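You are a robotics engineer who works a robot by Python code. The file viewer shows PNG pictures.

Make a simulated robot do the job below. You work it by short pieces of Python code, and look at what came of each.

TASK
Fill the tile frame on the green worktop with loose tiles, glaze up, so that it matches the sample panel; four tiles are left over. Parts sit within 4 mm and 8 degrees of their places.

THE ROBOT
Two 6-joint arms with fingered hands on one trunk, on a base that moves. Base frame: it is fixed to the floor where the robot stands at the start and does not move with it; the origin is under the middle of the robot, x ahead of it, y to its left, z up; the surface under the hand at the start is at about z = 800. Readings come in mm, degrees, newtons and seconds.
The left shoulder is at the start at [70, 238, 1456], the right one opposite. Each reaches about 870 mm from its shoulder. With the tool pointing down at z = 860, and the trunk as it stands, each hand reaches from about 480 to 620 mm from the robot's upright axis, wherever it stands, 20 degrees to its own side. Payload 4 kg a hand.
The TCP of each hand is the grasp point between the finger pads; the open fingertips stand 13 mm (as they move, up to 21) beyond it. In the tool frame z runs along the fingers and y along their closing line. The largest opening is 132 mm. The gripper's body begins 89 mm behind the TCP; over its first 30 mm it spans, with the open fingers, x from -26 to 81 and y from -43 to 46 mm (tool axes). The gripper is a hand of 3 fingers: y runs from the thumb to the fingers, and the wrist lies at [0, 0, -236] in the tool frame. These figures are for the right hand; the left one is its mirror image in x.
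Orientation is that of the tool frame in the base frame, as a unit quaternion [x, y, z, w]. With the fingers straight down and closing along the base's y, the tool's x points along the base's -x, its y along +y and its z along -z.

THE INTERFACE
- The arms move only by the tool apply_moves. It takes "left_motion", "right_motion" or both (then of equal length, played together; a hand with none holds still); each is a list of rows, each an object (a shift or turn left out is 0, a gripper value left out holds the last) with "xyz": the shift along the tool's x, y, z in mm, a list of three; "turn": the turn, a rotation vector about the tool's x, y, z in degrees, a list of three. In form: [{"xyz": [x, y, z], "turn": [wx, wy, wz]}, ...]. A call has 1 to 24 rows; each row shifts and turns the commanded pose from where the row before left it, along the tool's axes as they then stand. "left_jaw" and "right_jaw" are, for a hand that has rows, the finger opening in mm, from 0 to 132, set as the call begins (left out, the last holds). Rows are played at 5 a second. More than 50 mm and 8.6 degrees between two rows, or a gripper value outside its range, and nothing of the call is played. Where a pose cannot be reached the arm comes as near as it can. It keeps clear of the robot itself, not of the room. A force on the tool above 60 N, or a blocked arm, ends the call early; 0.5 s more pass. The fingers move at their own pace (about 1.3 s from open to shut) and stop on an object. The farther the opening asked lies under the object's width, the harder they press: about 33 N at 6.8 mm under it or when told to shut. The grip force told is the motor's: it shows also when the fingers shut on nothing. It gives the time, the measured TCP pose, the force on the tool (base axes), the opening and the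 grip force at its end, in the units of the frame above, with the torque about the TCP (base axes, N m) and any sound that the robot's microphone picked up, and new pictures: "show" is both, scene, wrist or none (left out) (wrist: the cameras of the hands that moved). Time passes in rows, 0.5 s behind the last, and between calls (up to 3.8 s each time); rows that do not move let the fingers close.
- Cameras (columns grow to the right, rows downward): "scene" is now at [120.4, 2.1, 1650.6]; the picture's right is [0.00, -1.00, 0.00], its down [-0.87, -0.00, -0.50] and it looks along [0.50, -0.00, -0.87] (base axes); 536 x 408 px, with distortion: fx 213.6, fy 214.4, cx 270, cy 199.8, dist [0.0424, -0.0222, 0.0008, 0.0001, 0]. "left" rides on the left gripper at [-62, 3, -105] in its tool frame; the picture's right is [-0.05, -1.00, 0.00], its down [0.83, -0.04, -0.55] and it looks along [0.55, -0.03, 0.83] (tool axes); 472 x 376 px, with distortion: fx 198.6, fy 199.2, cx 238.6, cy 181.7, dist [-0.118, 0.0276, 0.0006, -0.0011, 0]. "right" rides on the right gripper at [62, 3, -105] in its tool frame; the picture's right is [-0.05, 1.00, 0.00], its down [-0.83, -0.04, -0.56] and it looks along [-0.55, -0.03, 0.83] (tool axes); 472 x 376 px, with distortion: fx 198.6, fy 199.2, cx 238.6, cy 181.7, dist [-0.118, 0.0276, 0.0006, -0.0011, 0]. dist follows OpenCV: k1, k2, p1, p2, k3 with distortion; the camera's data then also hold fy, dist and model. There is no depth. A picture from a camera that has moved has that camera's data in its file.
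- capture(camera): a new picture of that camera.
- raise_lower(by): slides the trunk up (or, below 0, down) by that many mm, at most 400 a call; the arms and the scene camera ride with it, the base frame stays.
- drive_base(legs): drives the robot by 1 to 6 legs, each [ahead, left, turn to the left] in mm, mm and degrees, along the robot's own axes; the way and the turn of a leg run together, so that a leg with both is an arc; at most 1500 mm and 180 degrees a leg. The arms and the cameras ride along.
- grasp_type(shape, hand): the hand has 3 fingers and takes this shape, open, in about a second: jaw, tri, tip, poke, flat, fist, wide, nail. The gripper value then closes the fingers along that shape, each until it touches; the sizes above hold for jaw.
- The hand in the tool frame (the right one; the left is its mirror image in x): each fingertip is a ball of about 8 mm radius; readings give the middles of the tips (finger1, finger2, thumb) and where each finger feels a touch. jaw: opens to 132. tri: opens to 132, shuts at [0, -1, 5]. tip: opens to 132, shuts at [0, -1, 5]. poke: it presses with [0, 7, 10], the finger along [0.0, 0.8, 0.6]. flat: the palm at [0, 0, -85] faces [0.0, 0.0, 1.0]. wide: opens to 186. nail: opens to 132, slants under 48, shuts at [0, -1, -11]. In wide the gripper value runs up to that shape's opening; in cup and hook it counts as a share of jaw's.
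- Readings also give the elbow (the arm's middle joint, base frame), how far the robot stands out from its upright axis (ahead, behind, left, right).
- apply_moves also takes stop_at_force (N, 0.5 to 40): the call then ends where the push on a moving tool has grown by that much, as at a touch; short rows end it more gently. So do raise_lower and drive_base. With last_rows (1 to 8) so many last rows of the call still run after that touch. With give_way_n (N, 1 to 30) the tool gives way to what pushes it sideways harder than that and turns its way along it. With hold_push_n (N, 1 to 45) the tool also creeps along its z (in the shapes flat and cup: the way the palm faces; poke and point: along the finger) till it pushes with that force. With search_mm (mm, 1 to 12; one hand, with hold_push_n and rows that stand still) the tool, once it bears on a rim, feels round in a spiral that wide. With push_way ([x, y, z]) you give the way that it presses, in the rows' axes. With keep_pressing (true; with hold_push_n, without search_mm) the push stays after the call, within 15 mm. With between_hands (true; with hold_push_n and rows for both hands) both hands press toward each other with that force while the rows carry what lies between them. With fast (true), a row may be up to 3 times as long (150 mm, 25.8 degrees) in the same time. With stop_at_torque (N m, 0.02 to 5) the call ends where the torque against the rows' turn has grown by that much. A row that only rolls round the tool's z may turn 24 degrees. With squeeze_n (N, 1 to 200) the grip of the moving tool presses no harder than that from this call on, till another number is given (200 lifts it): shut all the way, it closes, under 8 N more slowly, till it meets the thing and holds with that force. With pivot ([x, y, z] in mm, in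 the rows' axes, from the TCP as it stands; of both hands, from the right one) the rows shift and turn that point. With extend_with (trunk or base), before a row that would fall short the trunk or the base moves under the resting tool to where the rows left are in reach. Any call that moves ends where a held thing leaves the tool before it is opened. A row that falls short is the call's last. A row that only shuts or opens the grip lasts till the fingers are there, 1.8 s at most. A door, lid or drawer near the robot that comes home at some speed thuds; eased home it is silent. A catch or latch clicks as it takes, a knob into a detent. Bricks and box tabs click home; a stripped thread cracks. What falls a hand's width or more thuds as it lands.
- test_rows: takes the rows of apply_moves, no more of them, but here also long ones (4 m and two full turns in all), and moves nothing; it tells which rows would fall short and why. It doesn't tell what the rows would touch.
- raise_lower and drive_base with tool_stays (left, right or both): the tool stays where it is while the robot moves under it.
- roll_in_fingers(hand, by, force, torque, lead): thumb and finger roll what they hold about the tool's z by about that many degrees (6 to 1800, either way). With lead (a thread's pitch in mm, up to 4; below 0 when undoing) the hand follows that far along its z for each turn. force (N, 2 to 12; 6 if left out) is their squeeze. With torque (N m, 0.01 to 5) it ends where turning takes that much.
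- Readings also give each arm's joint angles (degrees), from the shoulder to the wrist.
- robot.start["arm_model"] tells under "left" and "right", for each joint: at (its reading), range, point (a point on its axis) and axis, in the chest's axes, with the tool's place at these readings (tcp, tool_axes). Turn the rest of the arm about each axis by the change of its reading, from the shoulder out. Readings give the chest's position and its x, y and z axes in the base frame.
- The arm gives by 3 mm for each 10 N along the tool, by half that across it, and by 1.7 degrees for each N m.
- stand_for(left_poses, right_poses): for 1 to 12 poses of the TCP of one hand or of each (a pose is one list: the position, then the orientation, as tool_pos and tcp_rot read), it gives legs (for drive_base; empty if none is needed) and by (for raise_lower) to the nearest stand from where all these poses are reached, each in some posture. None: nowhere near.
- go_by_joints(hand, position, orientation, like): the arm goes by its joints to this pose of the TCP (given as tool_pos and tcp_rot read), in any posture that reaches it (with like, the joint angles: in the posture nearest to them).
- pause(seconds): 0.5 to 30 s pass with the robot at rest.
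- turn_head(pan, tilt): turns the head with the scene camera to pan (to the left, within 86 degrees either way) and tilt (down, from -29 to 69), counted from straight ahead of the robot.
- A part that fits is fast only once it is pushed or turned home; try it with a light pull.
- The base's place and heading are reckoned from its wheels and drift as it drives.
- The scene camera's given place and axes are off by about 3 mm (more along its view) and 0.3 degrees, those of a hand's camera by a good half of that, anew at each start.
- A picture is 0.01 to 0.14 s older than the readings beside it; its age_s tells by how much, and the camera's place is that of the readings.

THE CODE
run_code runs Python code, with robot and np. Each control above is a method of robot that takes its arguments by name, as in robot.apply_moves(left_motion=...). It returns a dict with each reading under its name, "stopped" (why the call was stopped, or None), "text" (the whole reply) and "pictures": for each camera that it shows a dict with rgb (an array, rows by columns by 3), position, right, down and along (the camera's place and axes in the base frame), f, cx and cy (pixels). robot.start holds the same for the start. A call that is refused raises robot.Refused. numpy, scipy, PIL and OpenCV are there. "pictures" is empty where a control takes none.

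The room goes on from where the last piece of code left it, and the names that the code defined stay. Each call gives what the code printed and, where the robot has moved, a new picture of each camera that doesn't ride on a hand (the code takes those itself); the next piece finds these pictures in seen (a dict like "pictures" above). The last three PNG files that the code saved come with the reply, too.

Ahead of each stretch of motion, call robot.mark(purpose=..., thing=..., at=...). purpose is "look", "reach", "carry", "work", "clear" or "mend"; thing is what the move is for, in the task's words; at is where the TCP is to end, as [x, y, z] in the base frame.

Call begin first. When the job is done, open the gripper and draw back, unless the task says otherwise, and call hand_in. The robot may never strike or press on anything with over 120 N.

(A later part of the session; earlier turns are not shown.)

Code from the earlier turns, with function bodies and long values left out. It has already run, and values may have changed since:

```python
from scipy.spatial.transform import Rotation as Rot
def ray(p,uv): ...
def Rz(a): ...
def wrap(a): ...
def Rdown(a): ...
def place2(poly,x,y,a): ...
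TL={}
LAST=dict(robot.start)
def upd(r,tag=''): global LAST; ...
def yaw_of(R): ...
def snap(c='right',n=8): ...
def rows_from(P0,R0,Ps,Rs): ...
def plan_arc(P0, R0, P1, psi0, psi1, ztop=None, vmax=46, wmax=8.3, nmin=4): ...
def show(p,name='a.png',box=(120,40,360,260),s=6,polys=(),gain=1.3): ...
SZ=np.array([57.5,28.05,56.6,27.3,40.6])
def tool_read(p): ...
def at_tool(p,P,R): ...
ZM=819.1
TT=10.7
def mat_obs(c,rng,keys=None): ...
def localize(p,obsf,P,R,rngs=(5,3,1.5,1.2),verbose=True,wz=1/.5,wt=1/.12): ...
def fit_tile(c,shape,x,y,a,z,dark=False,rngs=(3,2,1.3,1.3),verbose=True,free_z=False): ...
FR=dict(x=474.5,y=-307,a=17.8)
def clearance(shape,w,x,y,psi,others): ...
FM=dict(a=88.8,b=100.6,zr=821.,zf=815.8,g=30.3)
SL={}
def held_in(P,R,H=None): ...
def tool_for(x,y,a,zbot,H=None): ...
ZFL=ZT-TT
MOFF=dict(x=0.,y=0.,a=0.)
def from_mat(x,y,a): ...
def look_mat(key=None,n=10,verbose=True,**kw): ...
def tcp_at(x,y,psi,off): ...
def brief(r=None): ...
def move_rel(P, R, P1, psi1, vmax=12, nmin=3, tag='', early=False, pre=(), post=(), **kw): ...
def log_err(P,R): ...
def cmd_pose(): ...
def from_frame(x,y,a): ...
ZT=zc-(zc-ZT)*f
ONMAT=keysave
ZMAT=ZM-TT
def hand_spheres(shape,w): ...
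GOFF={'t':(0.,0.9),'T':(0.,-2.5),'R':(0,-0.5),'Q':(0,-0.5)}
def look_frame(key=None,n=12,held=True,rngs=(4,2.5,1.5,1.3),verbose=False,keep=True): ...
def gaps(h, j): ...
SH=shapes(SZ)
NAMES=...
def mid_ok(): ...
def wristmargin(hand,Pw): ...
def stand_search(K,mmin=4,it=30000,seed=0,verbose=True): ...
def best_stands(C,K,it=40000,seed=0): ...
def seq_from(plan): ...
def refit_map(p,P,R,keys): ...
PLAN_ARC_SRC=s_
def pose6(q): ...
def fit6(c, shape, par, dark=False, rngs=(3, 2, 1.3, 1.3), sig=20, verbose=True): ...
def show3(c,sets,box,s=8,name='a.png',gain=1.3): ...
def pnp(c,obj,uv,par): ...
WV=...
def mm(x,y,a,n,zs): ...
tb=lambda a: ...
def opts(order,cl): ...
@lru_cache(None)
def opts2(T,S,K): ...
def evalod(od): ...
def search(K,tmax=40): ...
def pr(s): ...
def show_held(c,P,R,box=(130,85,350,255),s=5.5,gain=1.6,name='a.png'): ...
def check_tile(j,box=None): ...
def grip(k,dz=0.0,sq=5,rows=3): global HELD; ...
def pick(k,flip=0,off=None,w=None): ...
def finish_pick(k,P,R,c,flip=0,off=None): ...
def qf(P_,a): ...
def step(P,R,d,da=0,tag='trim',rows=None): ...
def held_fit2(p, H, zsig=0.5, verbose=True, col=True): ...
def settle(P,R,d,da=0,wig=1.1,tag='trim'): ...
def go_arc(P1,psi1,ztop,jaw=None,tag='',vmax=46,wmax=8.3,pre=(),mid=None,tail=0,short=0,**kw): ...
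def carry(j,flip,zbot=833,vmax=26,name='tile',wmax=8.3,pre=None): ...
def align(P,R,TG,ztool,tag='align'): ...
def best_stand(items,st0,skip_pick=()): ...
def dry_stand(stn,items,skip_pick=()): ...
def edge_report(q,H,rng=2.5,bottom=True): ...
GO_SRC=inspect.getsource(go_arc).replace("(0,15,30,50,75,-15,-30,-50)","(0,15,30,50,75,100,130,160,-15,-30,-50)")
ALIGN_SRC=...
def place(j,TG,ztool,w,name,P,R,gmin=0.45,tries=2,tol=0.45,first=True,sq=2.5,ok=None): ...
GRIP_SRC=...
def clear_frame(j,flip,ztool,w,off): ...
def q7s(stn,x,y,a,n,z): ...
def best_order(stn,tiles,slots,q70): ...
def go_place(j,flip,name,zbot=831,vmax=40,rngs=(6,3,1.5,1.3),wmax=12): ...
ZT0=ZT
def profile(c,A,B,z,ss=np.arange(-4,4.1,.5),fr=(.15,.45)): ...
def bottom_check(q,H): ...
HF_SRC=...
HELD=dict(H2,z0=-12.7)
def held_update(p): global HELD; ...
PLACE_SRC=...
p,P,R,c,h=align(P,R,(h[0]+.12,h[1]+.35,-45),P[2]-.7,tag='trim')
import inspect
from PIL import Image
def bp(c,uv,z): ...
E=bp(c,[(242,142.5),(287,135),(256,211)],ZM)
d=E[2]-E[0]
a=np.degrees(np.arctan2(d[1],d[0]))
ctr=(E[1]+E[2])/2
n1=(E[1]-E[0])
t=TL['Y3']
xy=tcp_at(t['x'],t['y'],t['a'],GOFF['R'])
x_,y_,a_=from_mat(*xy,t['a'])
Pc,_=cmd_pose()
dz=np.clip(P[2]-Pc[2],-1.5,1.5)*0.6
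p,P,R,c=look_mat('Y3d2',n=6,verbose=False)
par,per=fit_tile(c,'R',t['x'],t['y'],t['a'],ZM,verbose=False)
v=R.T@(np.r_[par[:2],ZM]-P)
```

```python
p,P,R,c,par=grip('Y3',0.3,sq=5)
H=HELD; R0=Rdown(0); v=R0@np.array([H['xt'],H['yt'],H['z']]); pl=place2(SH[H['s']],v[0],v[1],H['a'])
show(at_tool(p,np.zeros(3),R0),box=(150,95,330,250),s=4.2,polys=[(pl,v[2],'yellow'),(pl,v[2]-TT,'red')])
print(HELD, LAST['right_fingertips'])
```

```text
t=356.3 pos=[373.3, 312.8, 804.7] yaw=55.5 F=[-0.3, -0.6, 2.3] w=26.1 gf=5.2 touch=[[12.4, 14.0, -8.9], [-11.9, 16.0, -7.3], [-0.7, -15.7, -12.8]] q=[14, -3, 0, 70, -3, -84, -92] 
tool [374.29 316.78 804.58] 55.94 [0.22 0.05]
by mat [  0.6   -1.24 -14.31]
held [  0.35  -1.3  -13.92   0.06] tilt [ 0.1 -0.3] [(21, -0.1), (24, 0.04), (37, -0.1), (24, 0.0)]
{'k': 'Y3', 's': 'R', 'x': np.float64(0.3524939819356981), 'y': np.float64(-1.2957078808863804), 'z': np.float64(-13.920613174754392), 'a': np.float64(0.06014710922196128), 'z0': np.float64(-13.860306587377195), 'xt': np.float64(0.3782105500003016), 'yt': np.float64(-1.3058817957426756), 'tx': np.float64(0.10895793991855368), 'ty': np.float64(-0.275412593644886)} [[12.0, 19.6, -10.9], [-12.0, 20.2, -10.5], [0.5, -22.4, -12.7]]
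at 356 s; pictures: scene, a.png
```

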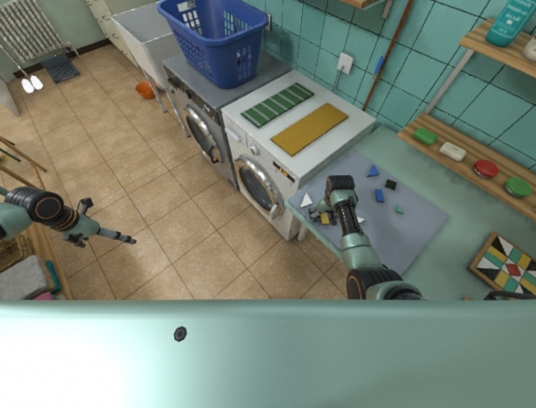

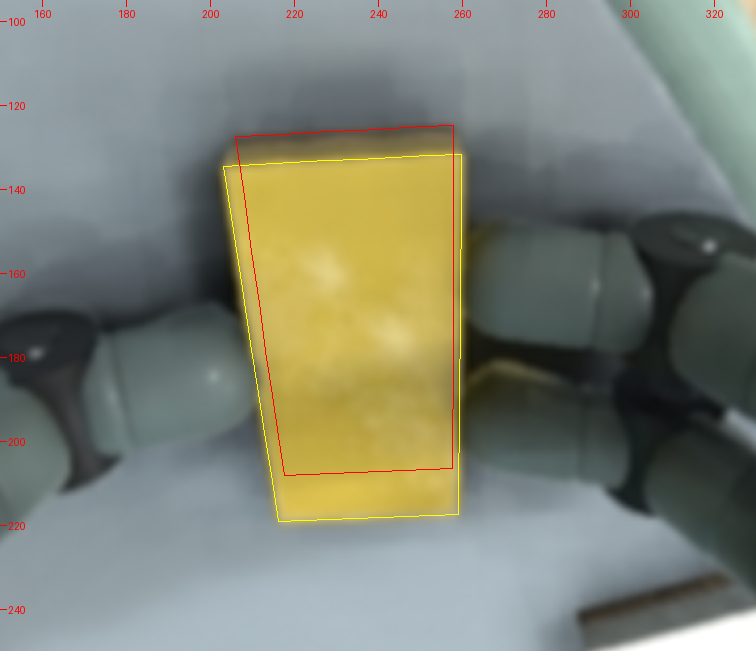

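```python
s_=SL['Y@0']; Pt,psi=tool_for(s_['x'],s_['y'],s_['a'],831); x,y,a=from_frame(Pt[0],Pt[1],psi)
robot.mark(purpose='carry',thing=NAMES['Y'],at=[float(x),float(y),818.])
r=upd(robot.apply_moves(right_motion=[{'xyz':[0,0,-z]} for z in (2,4,7,7)]),'lift'); brief(); print(r['right_fingertips'])
p=snap(n=6); H=HELD; v=R0@np.array([H['xt'],H['yt'],H['z']]); pl=place2(SH[H['s']],v[0],v[1],H['a'])
c0=at_tool(p,np.zeros(3),R0)
show(c0,box=(150,95,330,250),s=4.2,polys=[(pl,v[2],'yellow'),(pl,v[2]-TT,'red')])
fit6(dict(c0,wv=WV['Y']),'R',[v[0],v[1],v[2],H['a'],0,0],rngs=(2,1.3,1.3),sig=6,verbose=True)
```

```text
t=357.6 pos=[373.0, 311.9, 823.8] yaw=55.8 F=[-0.2, -0.4, -1.2] w=24.1 gf=5.4 touch=[[11.9, 13.3, -11.5], [-11.6, 12.3, -10.9], [-0.1, -16.2, -11.8]] q=[14, -3, 0, 74, -3, -88, -92] 
[[12.1, 18.9, -11.1], [-12.3, 19.8, -10.8], [-0.6, -22.7, -12.2]]
[-0.43 -1.18 13.62 -0.14  0.06 -0.18] [(20, -0.05), (24, 0.03), (37, -0.0), (24, -0.03)]
top [[28.4, 12.7, 13.7], [-29.2, 12.9, 13.5], [-29.2, -15.1, 13.5], [28.3, -15.3, 13.7]]
bot [[28.4, 12.8, 3.0], [-29.1, 12.9, 2.8], [-29.2, -15.1, 2.8], [28.3, -15.2, 3.0]]
at 358 s; pictures: scene, a.png
```

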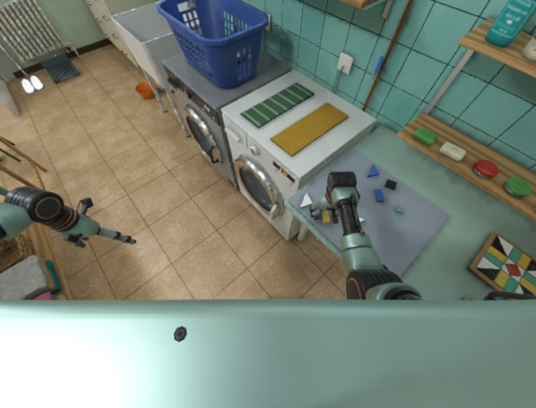

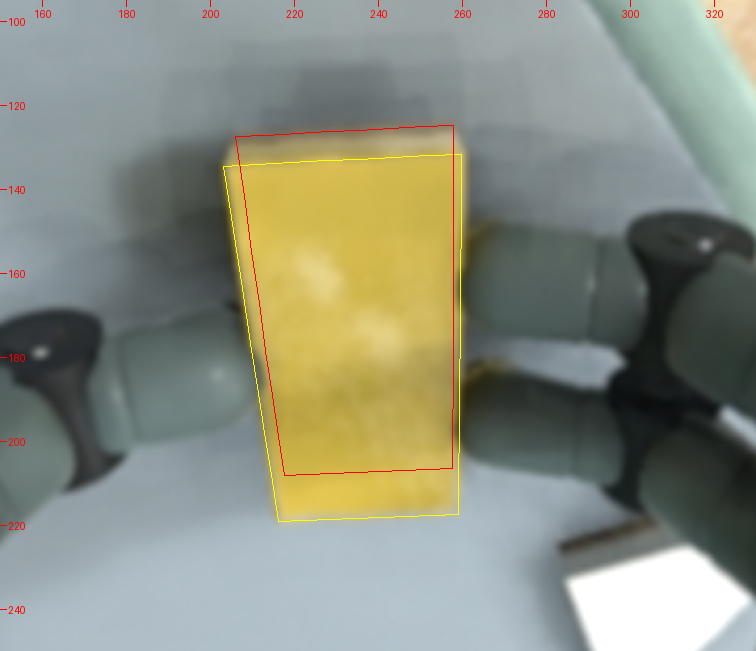

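```python
r=carry('Y@0',0,zbot=831,vmax=36,wmax=12,name=NAMES['Y'],pre=()); assert not r['stopped'],r['stopped']
p,P,R,c=look_frame('Y@0h',rngs=(6,3,1.5,1.3)); h=held_in(P,R); print(gaps(h,'Y@0'))
show_held(c,P,R)
print(HELD)
bottom_check(p,HELD)
for TG in [(60.97,-14.67,0),(60.97,-14.8,0),(61.1,-14.7,0)]: print(TG,gaps(TG,'Y@0'))
```

```text
rows 21 turn -38 bow 0 margins [11. 11. 99. 47. 57. 25. 64.] 9.3
t=360.7 pos=[473.6, -58.8, 831.0] yaw=34.2 F=[0.0, 0.4, -0.2] w=11.9 gf=0.0 touch=None q=[-35, 59, 0, 94, 56, -58, -67] ['stopped in row 14 (right hand): the held thing left the tool; the commanded pose is now the measured one']
Traceback (most recent call last):
  File "code208", line 1, in <module>
    r=carry('Y@0',0,zbot=831,vmax=36,wmax=12,name=NAMES['Y'],pre=()); assert not r['stopped'],r['stopped']
                                                                             ^^^^^^^^^^^^^^^^
AssertionError: stopped in row 14 (right hand): the held thing left the tool; the commanded pose is now the measured one
at 361 s; pictures: scene
```

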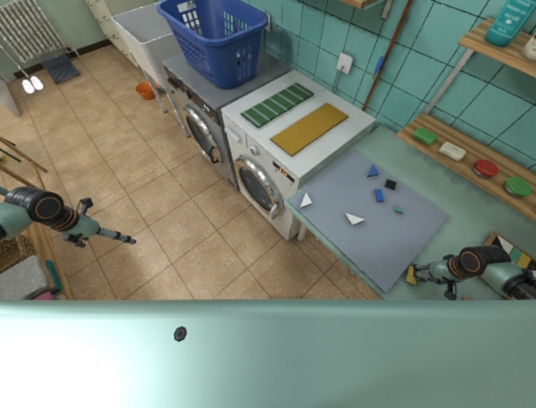

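```python
c=snap('right')
Image.fromarray(np.clip(c['rgb'],0,255).astype('uint8')).resize((472*2,376*2),Image.LANCZOS).save('a.png')
s=snap('scene')
Image.fromarray(np.clip(s['rgb'],0,255).astype('uint8')[220:320,360:480]).resize((120*8,100*8),Image.LANCZOS).save('b.png')
print(LAST['text'])
```

```text
clock: 360.7
left_tool_pos: [-288.9, 635.4, 954.7]
left_tcp_rot: [-0.443, 0.897, -0.001, 0.0]
left_contact_force: [0.2, 0.4, 0.7]
left_moment: [0.0, 0.05, -0.03]
left_gripper_width: 131.8
left_gripper_force: 0.1
left_shape: jaw
left_fingertips: [[-12.3, 73.9, 6.1], [12.3, 74.1, 5.2], [-0.6, -74.8, 4.3]]
left_joint angles: [-29.4, 79.5, 0.0, 103.0, 72.8, -63.8, 104.2]
left_elbow: [-489.8, 438.8, 1338.9]
right_tool_pos: [473.6, -58.8, 831.0]
right_tcp_rot: [-0.294, 0.956, -0.002, -0.001]
right_contact_force: [0.0, 0.4, -0.2]
right_moment: [0.02, 0.0, 0.04]
right_gripper_width: 11.9
right_gripper_force: 0.0
right_shape: nail
right_fingertips: [[11.9, 13.2, -11.1], [-12.0, 12.5, -11.1], [0.1, -15.0, -11.2]]
right_joint angles: [-35.0, 58.6, 0.0, 94.4, 55.9, -57.6, -67.0]
right_elbow: [312.9, -263.7, 1252.4]
right joints allow a turn about the tool's z of: [240.0, -100.0]
trunk travel left (down, up): [-851.0, 89.0]
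robot x, y, heading: [-92.4, 50.7, 52.6]
stands out: [433.0, 241.0, 618.0, 590.0]
chest position: [-92.5, 52.5, 1404.7]
chest axes: [[0.6072, 0.7946, -0.0014], [-0.7946, 0.6072, -0.0008], [0.0002, 0.0016, 1.0]]
head pan, tilt: [0.1, 60.0]
stopped in row 14 (right hand): the held thing left the tool; the commanded pose is now the measured one
at 361 s; pictures: a.png, b.png
```

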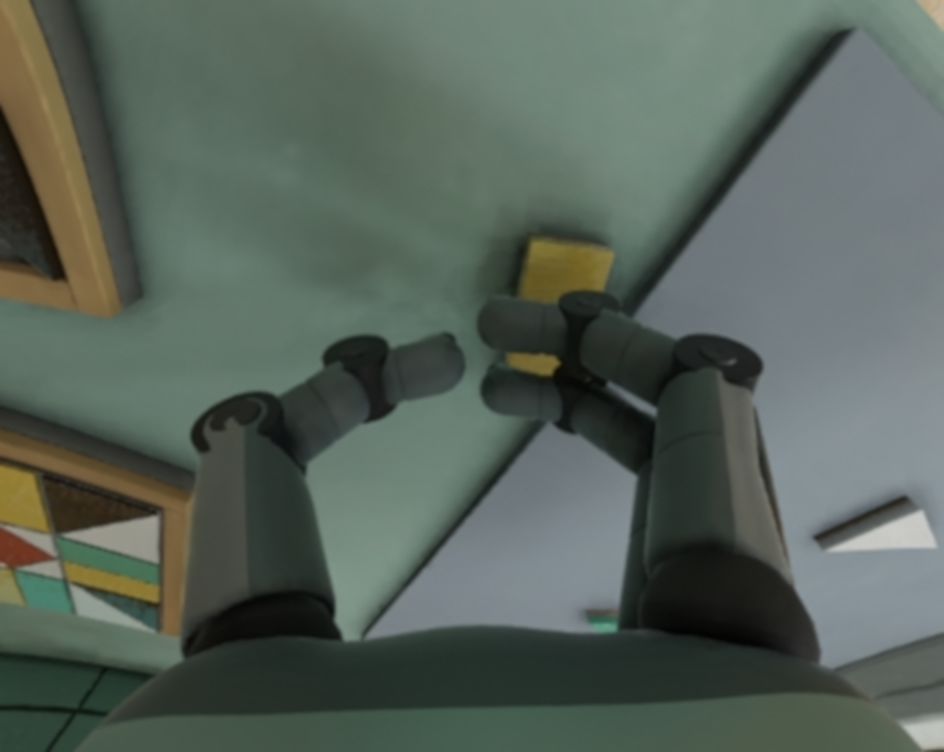

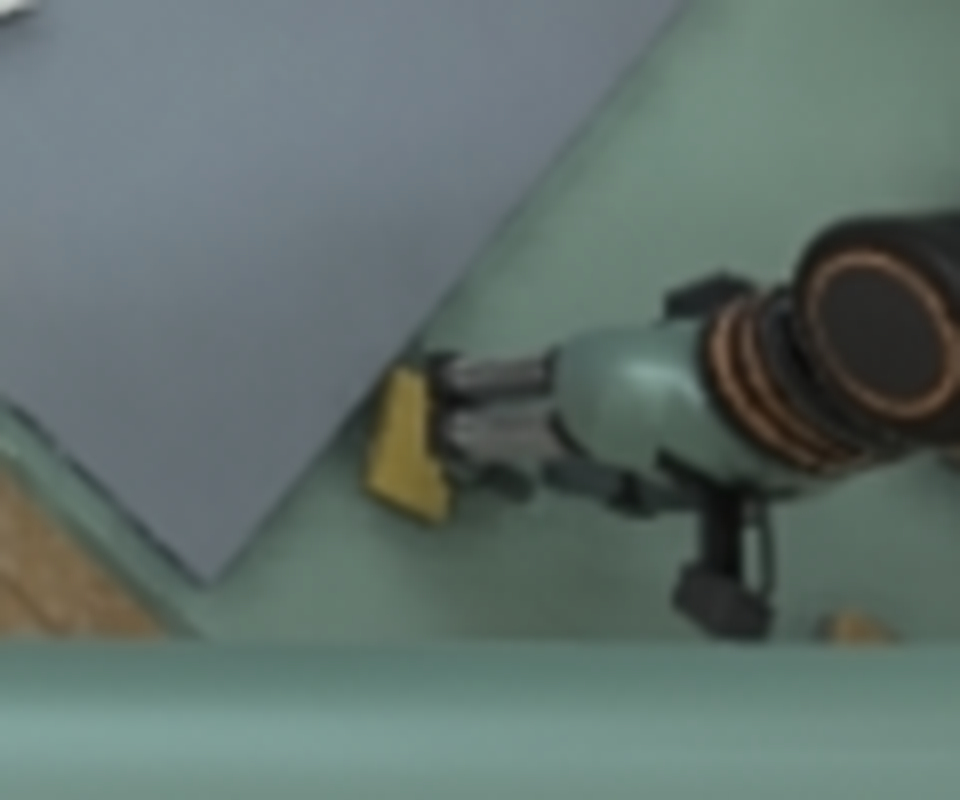

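```python
ONMAT.discard('Y3')
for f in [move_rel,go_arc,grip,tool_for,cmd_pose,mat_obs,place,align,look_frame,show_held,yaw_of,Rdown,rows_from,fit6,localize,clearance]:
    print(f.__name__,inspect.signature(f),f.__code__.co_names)
p,P,R,c=look_mat('Y3y',rngs=(9,6,3,1.5,1.2))
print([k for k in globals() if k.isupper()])
```

```text
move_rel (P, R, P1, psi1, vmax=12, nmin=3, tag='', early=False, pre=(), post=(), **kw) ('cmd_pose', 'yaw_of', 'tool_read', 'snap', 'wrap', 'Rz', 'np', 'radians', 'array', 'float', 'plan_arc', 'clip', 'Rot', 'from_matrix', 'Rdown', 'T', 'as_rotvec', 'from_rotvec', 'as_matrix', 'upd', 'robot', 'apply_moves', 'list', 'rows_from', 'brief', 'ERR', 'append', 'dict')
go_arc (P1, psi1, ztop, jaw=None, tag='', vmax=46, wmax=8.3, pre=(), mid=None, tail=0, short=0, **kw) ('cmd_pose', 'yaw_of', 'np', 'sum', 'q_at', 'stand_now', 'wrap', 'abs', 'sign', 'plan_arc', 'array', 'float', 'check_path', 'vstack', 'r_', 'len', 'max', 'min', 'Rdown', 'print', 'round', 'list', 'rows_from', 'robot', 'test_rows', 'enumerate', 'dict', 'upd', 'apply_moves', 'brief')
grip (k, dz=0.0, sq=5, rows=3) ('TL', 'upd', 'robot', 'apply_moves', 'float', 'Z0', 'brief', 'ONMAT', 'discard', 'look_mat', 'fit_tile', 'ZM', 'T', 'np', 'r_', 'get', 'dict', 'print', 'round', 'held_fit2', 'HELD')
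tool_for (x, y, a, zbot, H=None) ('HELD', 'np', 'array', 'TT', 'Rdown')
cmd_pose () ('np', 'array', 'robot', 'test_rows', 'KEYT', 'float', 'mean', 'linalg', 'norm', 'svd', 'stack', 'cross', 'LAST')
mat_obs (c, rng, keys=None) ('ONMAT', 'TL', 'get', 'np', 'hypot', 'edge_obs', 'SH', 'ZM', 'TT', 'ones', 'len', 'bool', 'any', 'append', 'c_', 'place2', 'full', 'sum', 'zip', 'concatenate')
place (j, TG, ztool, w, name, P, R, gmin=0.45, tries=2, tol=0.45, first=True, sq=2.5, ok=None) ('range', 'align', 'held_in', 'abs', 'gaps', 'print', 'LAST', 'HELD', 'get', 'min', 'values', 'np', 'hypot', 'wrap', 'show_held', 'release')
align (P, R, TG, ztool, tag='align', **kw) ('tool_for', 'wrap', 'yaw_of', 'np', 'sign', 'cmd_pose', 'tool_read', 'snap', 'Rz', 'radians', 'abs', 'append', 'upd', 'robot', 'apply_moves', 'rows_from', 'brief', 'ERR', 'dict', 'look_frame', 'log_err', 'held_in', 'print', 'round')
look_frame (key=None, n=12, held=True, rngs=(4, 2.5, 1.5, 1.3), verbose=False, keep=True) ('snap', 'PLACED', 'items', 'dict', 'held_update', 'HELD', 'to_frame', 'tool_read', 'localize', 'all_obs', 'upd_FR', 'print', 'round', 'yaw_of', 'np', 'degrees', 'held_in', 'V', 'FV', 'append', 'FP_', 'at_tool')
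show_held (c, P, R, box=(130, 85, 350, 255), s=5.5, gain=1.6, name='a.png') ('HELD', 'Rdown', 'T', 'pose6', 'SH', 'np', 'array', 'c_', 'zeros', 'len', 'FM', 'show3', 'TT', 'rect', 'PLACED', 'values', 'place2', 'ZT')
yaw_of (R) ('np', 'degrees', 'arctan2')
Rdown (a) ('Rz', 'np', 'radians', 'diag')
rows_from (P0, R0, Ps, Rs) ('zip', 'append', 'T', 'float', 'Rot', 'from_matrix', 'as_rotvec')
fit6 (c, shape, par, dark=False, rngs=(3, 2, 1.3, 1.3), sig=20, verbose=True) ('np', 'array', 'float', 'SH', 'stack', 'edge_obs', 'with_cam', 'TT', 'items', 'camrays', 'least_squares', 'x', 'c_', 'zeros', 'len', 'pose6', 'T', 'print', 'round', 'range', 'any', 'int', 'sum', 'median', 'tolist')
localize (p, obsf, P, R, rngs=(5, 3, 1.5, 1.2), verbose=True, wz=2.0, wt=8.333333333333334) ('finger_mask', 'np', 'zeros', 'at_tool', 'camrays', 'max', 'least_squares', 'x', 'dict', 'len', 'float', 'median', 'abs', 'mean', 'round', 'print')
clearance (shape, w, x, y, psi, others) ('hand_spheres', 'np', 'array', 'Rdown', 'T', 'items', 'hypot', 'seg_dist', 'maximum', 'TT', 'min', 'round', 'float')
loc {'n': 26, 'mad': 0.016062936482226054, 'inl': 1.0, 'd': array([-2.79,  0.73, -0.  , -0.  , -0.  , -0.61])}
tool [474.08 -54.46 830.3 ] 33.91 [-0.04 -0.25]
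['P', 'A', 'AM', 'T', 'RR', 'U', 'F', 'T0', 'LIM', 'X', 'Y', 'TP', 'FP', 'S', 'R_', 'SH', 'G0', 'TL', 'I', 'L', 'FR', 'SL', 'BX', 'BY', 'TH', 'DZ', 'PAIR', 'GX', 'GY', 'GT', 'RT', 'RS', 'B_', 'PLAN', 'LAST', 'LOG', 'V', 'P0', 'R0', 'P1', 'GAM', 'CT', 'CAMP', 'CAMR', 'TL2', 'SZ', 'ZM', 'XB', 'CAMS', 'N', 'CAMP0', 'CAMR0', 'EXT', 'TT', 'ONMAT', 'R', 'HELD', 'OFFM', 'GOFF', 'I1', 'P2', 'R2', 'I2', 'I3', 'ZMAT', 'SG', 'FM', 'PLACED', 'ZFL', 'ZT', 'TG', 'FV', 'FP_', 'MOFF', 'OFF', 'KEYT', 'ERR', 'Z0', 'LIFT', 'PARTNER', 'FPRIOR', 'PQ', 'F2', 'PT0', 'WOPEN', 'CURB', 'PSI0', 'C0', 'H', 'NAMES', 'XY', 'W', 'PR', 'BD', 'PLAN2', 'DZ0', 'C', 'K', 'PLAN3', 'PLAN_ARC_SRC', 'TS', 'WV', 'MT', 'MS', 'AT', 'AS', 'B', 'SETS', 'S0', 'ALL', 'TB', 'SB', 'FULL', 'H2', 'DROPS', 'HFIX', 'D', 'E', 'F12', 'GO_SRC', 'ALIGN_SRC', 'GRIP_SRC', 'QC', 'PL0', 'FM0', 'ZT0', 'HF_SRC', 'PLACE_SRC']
at 361 s; pictures: none, as the robot has not moved
```

```python
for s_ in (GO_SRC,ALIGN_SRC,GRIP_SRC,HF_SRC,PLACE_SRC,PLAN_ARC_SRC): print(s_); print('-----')
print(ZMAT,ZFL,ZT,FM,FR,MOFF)
p=snap(n=12); Pr,Rr=tool_read(p); print(Pr,yaw_of(Rr),cmd_pose()[0]); c=at_tool(p,Pr,Rr)
show(c,name='b.png',box=(220,90,360,230),s=7)
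```

```text
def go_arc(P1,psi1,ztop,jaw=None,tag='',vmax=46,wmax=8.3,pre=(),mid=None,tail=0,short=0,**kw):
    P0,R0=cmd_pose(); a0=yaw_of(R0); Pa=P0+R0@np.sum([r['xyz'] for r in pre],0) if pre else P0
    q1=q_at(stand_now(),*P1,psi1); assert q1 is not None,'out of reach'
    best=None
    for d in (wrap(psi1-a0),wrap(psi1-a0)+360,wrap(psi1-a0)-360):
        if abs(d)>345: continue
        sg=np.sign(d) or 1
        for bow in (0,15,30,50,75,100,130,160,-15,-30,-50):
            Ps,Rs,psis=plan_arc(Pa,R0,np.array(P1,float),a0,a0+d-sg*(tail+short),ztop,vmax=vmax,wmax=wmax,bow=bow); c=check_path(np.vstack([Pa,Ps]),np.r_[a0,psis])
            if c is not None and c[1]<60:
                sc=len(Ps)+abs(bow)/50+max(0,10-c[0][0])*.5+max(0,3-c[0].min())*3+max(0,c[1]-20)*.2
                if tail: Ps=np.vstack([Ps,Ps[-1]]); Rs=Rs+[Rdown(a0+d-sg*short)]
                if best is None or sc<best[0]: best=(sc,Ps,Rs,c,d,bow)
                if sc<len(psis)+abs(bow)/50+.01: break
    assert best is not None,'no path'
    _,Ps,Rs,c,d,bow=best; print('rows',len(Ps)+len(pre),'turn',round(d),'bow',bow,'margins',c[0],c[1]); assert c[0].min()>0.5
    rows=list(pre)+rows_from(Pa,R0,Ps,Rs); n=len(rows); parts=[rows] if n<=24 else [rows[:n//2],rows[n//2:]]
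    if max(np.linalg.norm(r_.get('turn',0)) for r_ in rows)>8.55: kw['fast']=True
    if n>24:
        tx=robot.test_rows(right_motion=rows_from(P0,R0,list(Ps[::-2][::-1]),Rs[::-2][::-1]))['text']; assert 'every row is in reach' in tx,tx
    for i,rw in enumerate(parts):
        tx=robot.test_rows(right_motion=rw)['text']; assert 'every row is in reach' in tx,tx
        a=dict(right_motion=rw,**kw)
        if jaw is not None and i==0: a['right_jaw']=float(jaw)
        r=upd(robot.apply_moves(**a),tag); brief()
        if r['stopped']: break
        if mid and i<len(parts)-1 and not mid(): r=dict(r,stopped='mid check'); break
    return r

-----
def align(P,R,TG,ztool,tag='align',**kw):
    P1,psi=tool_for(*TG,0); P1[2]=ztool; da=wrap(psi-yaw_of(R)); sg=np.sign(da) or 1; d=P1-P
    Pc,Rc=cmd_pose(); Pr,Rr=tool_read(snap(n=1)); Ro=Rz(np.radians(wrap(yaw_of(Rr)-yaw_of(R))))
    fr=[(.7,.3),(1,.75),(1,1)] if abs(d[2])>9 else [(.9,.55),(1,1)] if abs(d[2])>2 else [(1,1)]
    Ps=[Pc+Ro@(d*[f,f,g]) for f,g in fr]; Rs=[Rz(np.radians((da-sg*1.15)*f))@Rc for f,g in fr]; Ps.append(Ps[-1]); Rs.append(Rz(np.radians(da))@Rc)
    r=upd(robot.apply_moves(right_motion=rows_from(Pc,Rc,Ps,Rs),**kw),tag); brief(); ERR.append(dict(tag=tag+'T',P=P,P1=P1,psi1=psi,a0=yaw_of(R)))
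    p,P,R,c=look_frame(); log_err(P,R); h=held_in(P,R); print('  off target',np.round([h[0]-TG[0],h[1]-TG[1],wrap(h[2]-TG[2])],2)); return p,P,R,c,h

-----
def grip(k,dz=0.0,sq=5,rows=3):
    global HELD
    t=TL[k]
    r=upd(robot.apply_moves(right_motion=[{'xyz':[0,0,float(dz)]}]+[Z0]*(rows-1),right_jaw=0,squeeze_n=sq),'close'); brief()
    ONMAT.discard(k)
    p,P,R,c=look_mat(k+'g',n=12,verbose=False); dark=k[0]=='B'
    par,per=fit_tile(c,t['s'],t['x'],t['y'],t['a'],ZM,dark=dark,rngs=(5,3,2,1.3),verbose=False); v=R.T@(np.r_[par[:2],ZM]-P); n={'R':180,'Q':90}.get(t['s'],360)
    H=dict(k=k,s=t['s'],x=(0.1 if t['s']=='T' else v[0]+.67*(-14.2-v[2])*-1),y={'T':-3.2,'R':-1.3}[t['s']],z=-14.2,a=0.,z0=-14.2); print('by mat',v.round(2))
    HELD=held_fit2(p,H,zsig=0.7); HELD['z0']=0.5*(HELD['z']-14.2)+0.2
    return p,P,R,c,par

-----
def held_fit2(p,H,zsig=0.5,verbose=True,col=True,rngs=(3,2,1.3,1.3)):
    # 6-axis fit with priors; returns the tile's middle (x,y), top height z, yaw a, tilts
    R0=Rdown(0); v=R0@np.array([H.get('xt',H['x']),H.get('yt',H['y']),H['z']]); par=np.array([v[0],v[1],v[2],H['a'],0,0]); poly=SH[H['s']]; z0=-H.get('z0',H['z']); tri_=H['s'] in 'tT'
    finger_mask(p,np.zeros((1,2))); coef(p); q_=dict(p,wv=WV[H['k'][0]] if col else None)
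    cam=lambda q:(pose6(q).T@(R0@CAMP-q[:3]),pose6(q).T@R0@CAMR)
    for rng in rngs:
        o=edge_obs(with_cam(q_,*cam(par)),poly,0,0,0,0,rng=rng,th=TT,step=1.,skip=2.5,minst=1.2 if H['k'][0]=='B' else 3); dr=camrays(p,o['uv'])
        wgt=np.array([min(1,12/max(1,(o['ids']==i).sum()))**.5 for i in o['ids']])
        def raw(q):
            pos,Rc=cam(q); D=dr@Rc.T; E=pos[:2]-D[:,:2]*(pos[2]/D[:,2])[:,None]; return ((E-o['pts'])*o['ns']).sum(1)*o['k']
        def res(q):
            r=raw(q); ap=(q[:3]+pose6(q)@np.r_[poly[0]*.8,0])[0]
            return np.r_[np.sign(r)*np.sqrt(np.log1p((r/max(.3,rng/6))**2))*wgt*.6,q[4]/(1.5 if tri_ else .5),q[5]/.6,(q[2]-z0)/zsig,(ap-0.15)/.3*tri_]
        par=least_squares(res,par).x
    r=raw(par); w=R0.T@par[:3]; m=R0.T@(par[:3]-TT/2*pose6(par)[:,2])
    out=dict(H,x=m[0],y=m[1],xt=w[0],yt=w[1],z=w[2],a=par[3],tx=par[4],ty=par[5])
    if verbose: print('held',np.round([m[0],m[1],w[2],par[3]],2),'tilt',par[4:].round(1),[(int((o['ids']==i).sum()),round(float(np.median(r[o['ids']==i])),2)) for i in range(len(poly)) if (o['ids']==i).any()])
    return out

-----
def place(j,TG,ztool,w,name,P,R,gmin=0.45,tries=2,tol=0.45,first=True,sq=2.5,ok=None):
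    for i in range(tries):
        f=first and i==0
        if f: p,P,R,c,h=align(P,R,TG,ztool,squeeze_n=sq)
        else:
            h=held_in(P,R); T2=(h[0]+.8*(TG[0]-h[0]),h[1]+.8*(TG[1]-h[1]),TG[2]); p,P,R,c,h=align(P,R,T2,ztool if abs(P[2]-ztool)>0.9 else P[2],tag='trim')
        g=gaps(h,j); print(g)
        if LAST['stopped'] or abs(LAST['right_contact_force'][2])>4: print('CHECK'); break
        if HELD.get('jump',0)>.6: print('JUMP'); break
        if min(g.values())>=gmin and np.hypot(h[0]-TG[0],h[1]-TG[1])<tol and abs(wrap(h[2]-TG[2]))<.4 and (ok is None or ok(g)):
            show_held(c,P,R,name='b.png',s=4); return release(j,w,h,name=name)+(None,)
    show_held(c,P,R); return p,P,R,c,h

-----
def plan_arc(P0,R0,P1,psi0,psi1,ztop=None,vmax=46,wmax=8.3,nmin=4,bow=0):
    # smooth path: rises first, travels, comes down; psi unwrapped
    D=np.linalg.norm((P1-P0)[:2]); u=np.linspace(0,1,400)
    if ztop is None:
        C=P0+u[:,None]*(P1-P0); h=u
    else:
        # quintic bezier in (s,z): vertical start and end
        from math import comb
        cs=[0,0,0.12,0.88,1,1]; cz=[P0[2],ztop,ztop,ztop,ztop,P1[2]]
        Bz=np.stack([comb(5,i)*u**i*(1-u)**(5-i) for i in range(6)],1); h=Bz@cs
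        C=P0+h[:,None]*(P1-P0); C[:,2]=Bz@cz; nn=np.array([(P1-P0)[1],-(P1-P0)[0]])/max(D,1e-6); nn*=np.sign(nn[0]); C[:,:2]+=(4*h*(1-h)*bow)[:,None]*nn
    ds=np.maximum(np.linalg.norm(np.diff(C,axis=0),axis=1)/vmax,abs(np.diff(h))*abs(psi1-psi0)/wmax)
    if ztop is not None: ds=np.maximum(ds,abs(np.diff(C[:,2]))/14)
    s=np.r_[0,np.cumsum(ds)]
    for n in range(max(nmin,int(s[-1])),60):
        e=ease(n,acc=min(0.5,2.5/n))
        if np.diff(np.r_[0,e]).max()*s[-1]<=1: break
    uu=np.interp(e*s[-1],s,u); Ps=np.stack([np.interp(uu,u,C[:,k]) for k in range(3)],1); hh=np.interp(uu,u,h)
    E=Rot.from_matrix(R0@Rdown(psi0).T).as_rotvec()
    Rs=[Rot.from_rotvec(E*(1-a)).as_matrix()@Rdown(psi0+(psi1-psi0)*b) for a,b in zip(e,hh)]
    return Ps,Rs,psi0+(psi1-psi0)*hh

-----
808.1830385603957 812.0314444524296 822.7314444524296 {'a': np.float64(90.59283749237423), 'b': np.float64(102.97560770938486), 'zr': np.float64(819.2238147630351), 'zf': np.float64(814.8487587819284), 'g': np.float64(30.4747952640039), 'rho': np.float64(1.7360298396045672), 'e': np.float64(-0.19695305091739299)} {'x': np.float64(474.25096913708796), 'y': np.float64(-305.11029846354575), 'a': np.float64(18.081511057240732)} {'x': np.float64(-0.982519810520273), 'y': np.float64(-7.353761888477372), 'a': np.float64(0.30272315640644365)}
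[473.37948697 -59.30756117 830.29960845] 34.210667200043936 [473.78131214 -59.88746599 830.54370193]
at 361 s; pictures: scene, b.png
```

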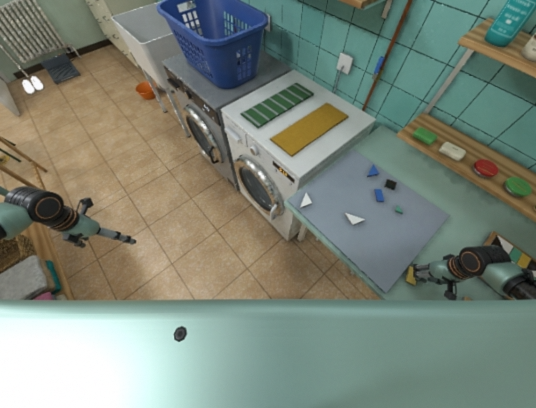

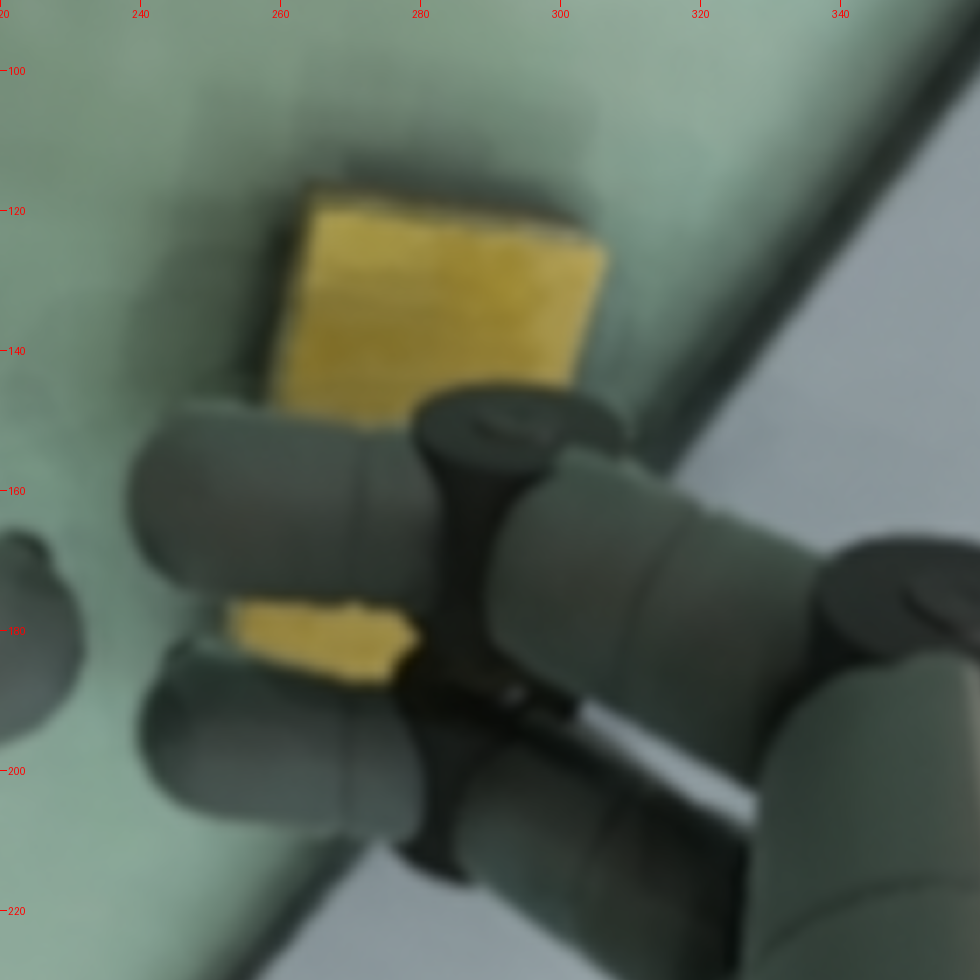

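```python
for z in (806,808,810,812,814,816):
    E=bp(c,[(264.5,118.5),(307,125),(252.5,178)],z); print(z,E.round(1).tolist(),np.linalg.norm(E[1]-E[0]).round(2),np.linalg.norm(E[2]-E[0]).round(2))
E=bp(c,[(264.5,118.5),(307,125),(252.5,178)],811)
d=E[2]-E[0]; a=np.degrees(np.arctan2(d[1],d[0])); u=d/np.linalg.norm(d); ctr=(E[0]+E[1])/2+u*28.76; print(ctr,a)
cy=dict(c,wv=WV['Y'])
par,per=fit_tile(cy,'R',*ctr,a,811,free_z=True)
f6=fit6(cy,'R',[par[0],par[1],par[3],par[2],0,0],rngs=(2,1.3,1.3),sig=6,verbose=True)
ME=bp(c,[(360,96),(316,158),(274,211),(256,230),(185,315),(427,15)],808.2); print(ME)
show(c,name='b.png',box=(220,90,360,230),s=7,polys=[(place2(SH['R'],*par[:3]),par[3],'red'),(place2(SH['R'],*par[:3]),par[3]-TT,'blue')])
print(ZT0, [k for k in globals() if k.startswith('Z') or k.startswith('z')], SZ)
```

```text
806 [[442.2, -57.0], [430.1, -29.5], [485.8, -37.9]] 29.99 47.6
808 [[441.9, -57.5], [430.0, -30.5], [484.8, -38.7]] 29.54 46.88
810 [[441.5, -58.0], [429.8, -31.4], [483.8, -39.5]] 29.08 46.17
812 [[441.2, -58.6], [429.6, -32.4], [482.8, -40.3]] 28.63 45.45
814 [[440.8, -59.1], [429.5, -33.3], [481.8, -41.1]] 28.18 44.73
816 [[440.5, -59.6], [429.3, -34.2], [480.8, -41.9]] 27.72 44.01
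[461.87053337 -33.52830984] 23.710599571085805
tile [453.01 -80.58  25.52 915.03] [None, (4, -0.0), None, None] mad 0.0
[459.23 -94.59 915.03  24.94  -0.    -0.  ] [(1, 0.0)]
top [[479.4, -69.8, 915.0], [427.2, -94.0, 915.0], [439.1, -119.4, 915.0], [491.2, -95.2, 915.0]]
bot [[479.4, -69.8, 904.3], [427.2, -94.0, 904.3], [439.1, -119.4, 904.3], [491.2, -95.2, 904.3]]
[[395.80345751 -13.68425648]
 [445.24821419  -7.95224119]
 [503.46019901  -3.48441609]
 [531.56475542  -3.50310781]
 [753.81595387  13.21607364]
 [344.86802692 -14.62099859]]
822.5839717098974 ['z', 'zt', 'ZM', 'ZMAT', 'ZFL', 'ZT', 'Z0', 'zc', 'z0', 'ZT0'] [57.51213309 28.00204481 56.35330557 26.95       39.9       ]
at 361 s; pictures: b.png
```

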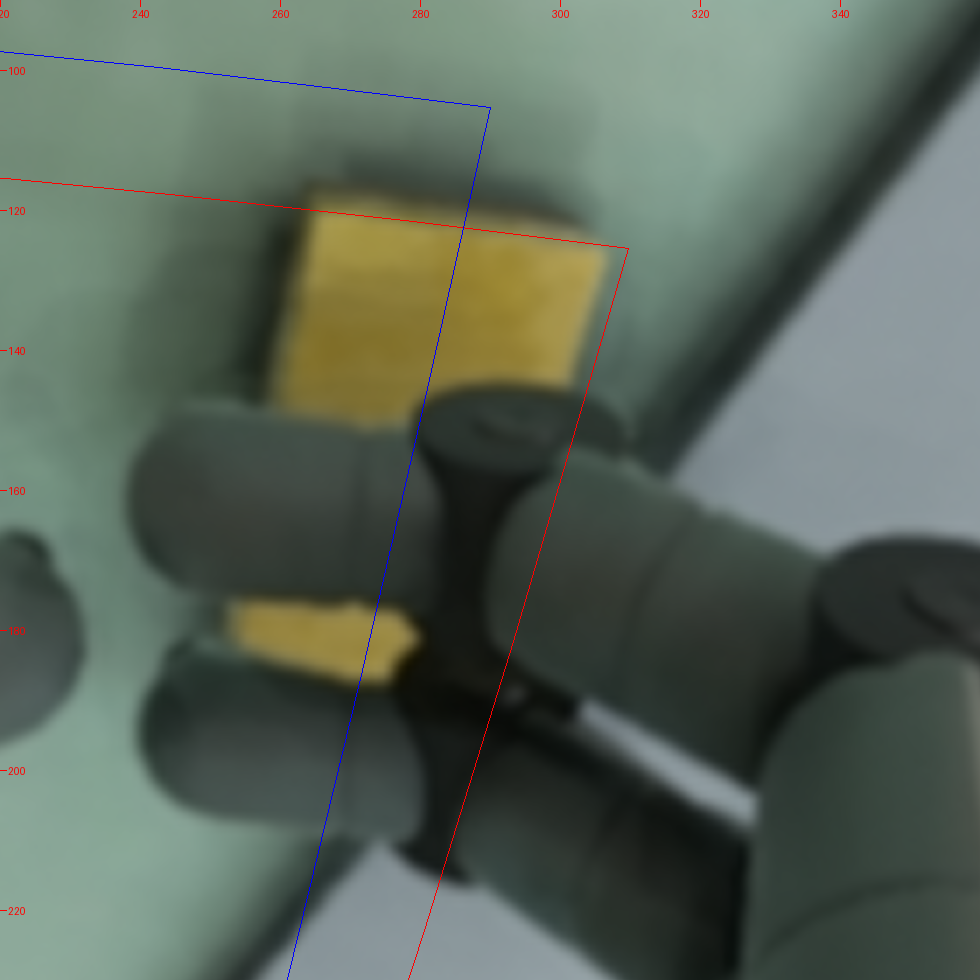

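```python
Rdown0=Rdown; TILT=-2.0
def Rdown(a): return Rdown0(a)@Rot.from_euler('x',TILT,degrees=True).as_matrix()
HF_SRC2=HF_SRC.replace("m=R0.T@(par[:3]-TT/2*pose6(par)[:,2])","m=R0.T@np.r_[(par[:3]-TT/2*pose6(par)[:,2])[:2],par[2]]"); assert HF_SRC2!=HF_SRC; exec(HF_SRC2)
print((Rdown(0)@np.array([[0,19.6,-11],[0,-22.5,-12.6]]).T).T, yaw_of(Rdown(23.7)))
ZW=814.8
E=bp(c,[(264.5,118.5),(307,125),(252.5,178)],ZW); d=E[2]-E[0]; aY=np.degrees(np.arctan2(d[1],d[0])); u=d/np.linalg.norm(d); ctr=(E[0]+E[1])/2+u*28.76; print(ctr,aY)
xy=tcp_at(*ctr,aY,(0,2.0)); print(xy)
robot.mark(purpose='mend',thing=NAMES['Y'],at=[float(xy[0]+5),float(xy[1]-12),801.])
Pc,Rc=cmd_pose(); Ps,Rs,_=plan_arc(Pc,Rc,np.r_[xy,820.]+(Pc-Pr),yaw_of(Rc),aY,None,vmax=10)
rows=rows_from(Pc,Rc,Ps,Rs); print(len(rows),robot.test_rows(right_motion=rows)['text'][:100])
r=upd(robot.apply_moves(right_motion=rows,right_jaw=38),'hover'); brief()
p=snap(n=12); Pr,Rr=tool_read(p); c=at_tool(p,Pr,Rr); cy=dict(c,wv=WV['Y']); print(Pr,yaw_of(Rr),np.degrees(Rr[:,2]))
par,per=fit_tile(cy,'R',*ctr,aY,ZW)
f6=fit6(cy,'R',[par[0],par[1],par[3],par[2],0,0],rngs=(2,1.3,1.3),sig=6,verbose=True)
show(c,name='b.png',box=(150,80,330,240),s=5,polys=[(place2(SH['R'],*par[:3]),par[3],'red'),(place2(SH['R'],*par[:3]),par[3]-TT,'blue')])
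```

```text
[[  0.          19.20416575  11.67732923]
 [  0.         -22.92602727  11.80708574]] 23.699999999999996
[461.38464665 -34.91594678] 23.710599571085805
[462.18839107 -36.74600771]
4 every row is in reach
right fingertips at the last pose, as now bent (base frame): [[447.0, -33.0, 8
t=362.8 pos=[460.9, -36.3, 820.8] yaw=23.8 F=[-0.2, -0.1, -0.2] w=35.6 gf=0.0 touch=None q=[-32, 53, 0, 94, 54, -60, -59] 
[460.40624502 -36.24957272 819.78923089] 23.815879578265847 [ -0.88878257   2.07850576 -57.25116793]
tile [460.74 -33.89  24.44 814.8 ] [(53, 0.01), (24, -0.0), None, None] mad 0.01
[462.03 -32.51 810.    24.43   0.15  -1.3 ] [(53, -0.0), (24, 0.02), (53, -0.01), (24, 0.0)]
top [[482.4, -7.9, 810.5], [430.1, -31.7, 809.3], [441.6, -57.2, 809.5], [494.0, -33.4, 810.7]]
bot [[482.7, -7.8, 799.8], [430.3, -31.6, 798.6], [441.9, -57.1, 798.8], [494.2, -33.3, 800.0]]
at 363 s; pictures: scene, b.png
```

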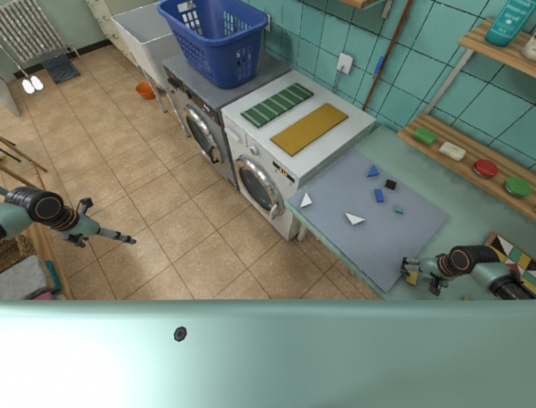

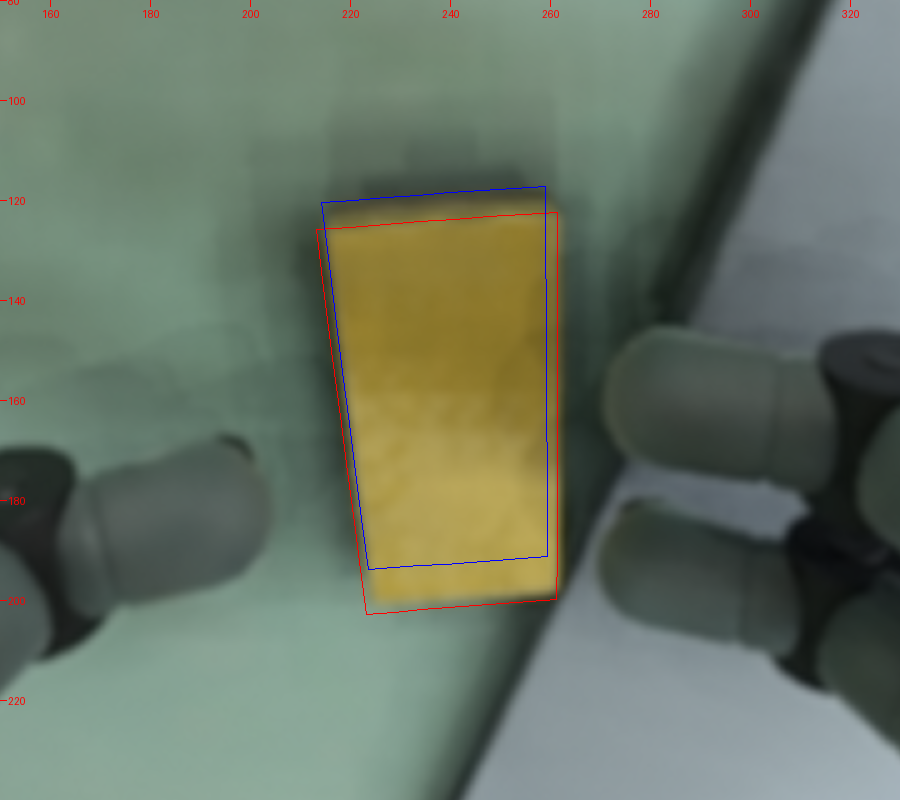

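```python
hs=hand_spheres('nail',38); print(type(hs)); print(np.round(hs,1) if not isinstance(hs,tuple) else [np.round(h_,1) for h_ in hs])
print(LAST['right_fingertips'])
ZW=810.6
par,per=fit_tile(cy,'R',462.0,-32.5,24.4,ZW); 
ME=bp(c,[(317,82),(288,143),(274,174),(261,202),(243,238)],808.2); print(ME)
kk=np.polyfit(ME[:,0],ME[:,1],1); print(kk)
show(c,name='b.png',box=(200,70,340,250),s=5,polys=[(place2(SH['R'],*par[:3]),par[3],'red'),(np.array([[x,np.polyval(kk,x)] for x in (400,440,480,540)]),808.2,'yellow'),(np.array([[x,np.polyval(kk,x)] for x in (400,440,480,540)]),800.2,'cyan')],gain=1.6)
```

```text
<class 'numpy.ndarray'>
[[ 12.   26.7   7.9   8. ]
 [ 12.   31.6  10.6   8. ]
 [ 12.   36.4  13.4   8. ]
 [ 12.   41.3  16.2   8. ]
 [ 12.   46.2  18.9   8. ]
 [  9.   46.2  18.9   9. ]
 [ 15.   46.2  18.9   9. ]
 [-12.   26.7   7.9   8. ]
 [-12.   31.6  10.6   8. ]
 [-12.   36.4  13.4   8. ]
 [-12.   41.3  16.2   8. ]
 [-12.   46.2  18.9   8. ]
 [-15.   46.2  18.9   9. ]
 [ -9.   46.2  18.9   9. ]
 [  0.  -27.5   9.    9. ]
 [  0.  -32.4  11.    9. ]
 [  0.  -37.2  13.    9. ]
 [  0.  -42.1  15.    9. ]
 [  0.  -47.   17.    9. ]
 [ -3.  -47.   17.    9. ]
 [  3.  -47.   17.    9. ]]
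[[11.8, 27.0, -11.3], [-12.5, 26.5, -9.9], [-0.2, -27.9, -12.7]]
tile [461.96 -32.58  24.45 810.6 ] [(53, -0.1), (23, 0.52), (53, -0.1), (24, 0.08)] mad 0.1
[[396.82194638 -11.00449634]
 [436.50922641  -9.23037278]
 [461.12046716  -7.38698586]
 [487.70691702  -5.51705147]
 [531.40518007  -3.33614059]]
[  0.05896057 -34.57681458]
at 363 s; pictures: b.png
```

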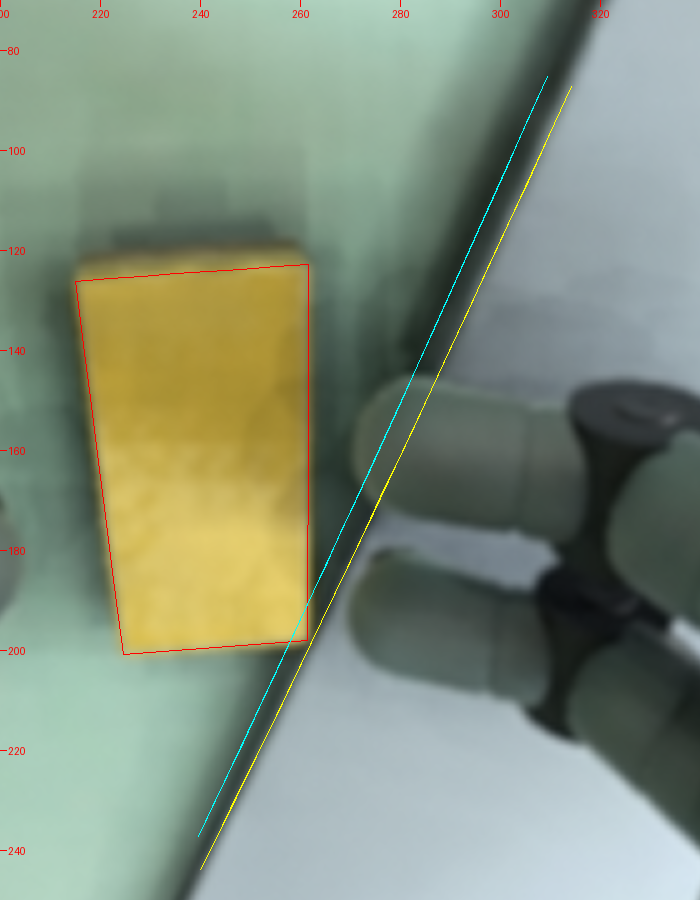

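```python
C_=par[:2].copy(); aY=par[2]; n_=np.array([-np.sin(np.radians(aY)),np.cos(np.radians(aY))])
way=[(5,814),(6.5,808.5),(7.5,805.6),(11,804.6),(16,802.3),(21,799.4),(25,797.4),(26.5,796.2)]
Pc,Rc=cmd_pose(); off=Pc-Pr; print(off)
Ps=[np.r_[C_-s*n_,z]+off for s,z in way]; da=wrap(aY-yaw_of(Rr)); Rs=[Rz(np.radians(da*min(1,(i+1)/2)))@Rc for i in range(len(way))]
rows=rows_from(Pc,Rc,Ps,Rs); print(robot.test_rows(right_motion=rows)['text'][:60])
r=upd(robot.apply_moves(right_motion=rows,stop_at_force=7),'down'); brief(); print(r['right_fingertips'])
p=snap(n=12); Pr,Rr=tool_read(p); c=at_tool(p,Pr,Rr); cy=dict(c,wv=WV['Y']); print(Pr,yaw_of(Rr),np.degrees(Rr[:,2]),cmd_pose()[0])
g0=Pr[:2]+5.3*n_
par,per=fit_tile(cy,'R',*g0,aY,ZW,rngs=(6,3,2,1.3,1.3))
f6=fit6(cy,'R',[par[0],par[1],par[3],par[2],0,0],rngs=(2,1.3,1.3),sig=6,verbose=True)
print('tile in tool',(Rr.T@(np.r_[par[:2],ZW]-Pr)).round(2),par[2]-yaw_of(Rr))
show(c,name='b.png',box=(150,80,370,260),s=4.5,polys=[(place2(SH['R'],*par[:3]),par[3],'red'),(place2(SH['R'],*par[:3]),par[3]-TT,'blue')],gain=1.4)
```

```text
[0.50532373 0.76353463 0.12055964]
every row is in reach
right fingertips at the last pose, as 
t=364.8 pos=[470.2, -44.6, 804.3] yaw=24.4 F=[0.1, -1.1, -0.1] w=35.9 gf=0.0 touch=None q=[-30, 51, 0, 89, 54, -59, -64] ["stopped in row 7 (right hand): the force on the tool changed by as much as was asked; the commanded pose now lies on the row's line, as far along as the tool got"]
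[[11.8, 27.0, -11.3], [-12.3, 26.4, -10.5], [-0.2, -27.9, -12.7]]
[469.77599513 -44.20759742 803.57779663] 24.38695856067408 [ -0.98450419   2.27647494 -57.24207162] [468.20169767 -44.13792905 803.37639582]
tile [465.69 -38.62  24.04 810.6 ] [(16, -0.4), (24, 0.2), (53, 0.0), (24, 0.25)] mad 0.1
[465.88 -38.53 810.14  23.99   0.09  -1.01] [(16, -0.02), (24, -0.0), (53, 0.0), (24, 0.0)]
top [[486.5, -14.0, 810.5], [433.9, -37.4, 809.6], [445.3, -63.0, 809.7], [497.8, -39.6, 810.7]]
bot [[486.6, -14.0, 799.8], [434.1, -37.4, 798.9], [445.5, -63.0, 799.0], [498.0, -39.6, 800.0]]
tile in tool [ 1.41  7.08 -6.72] -0.34882619089976075
at 365 s; pictures: scene, b.png
```

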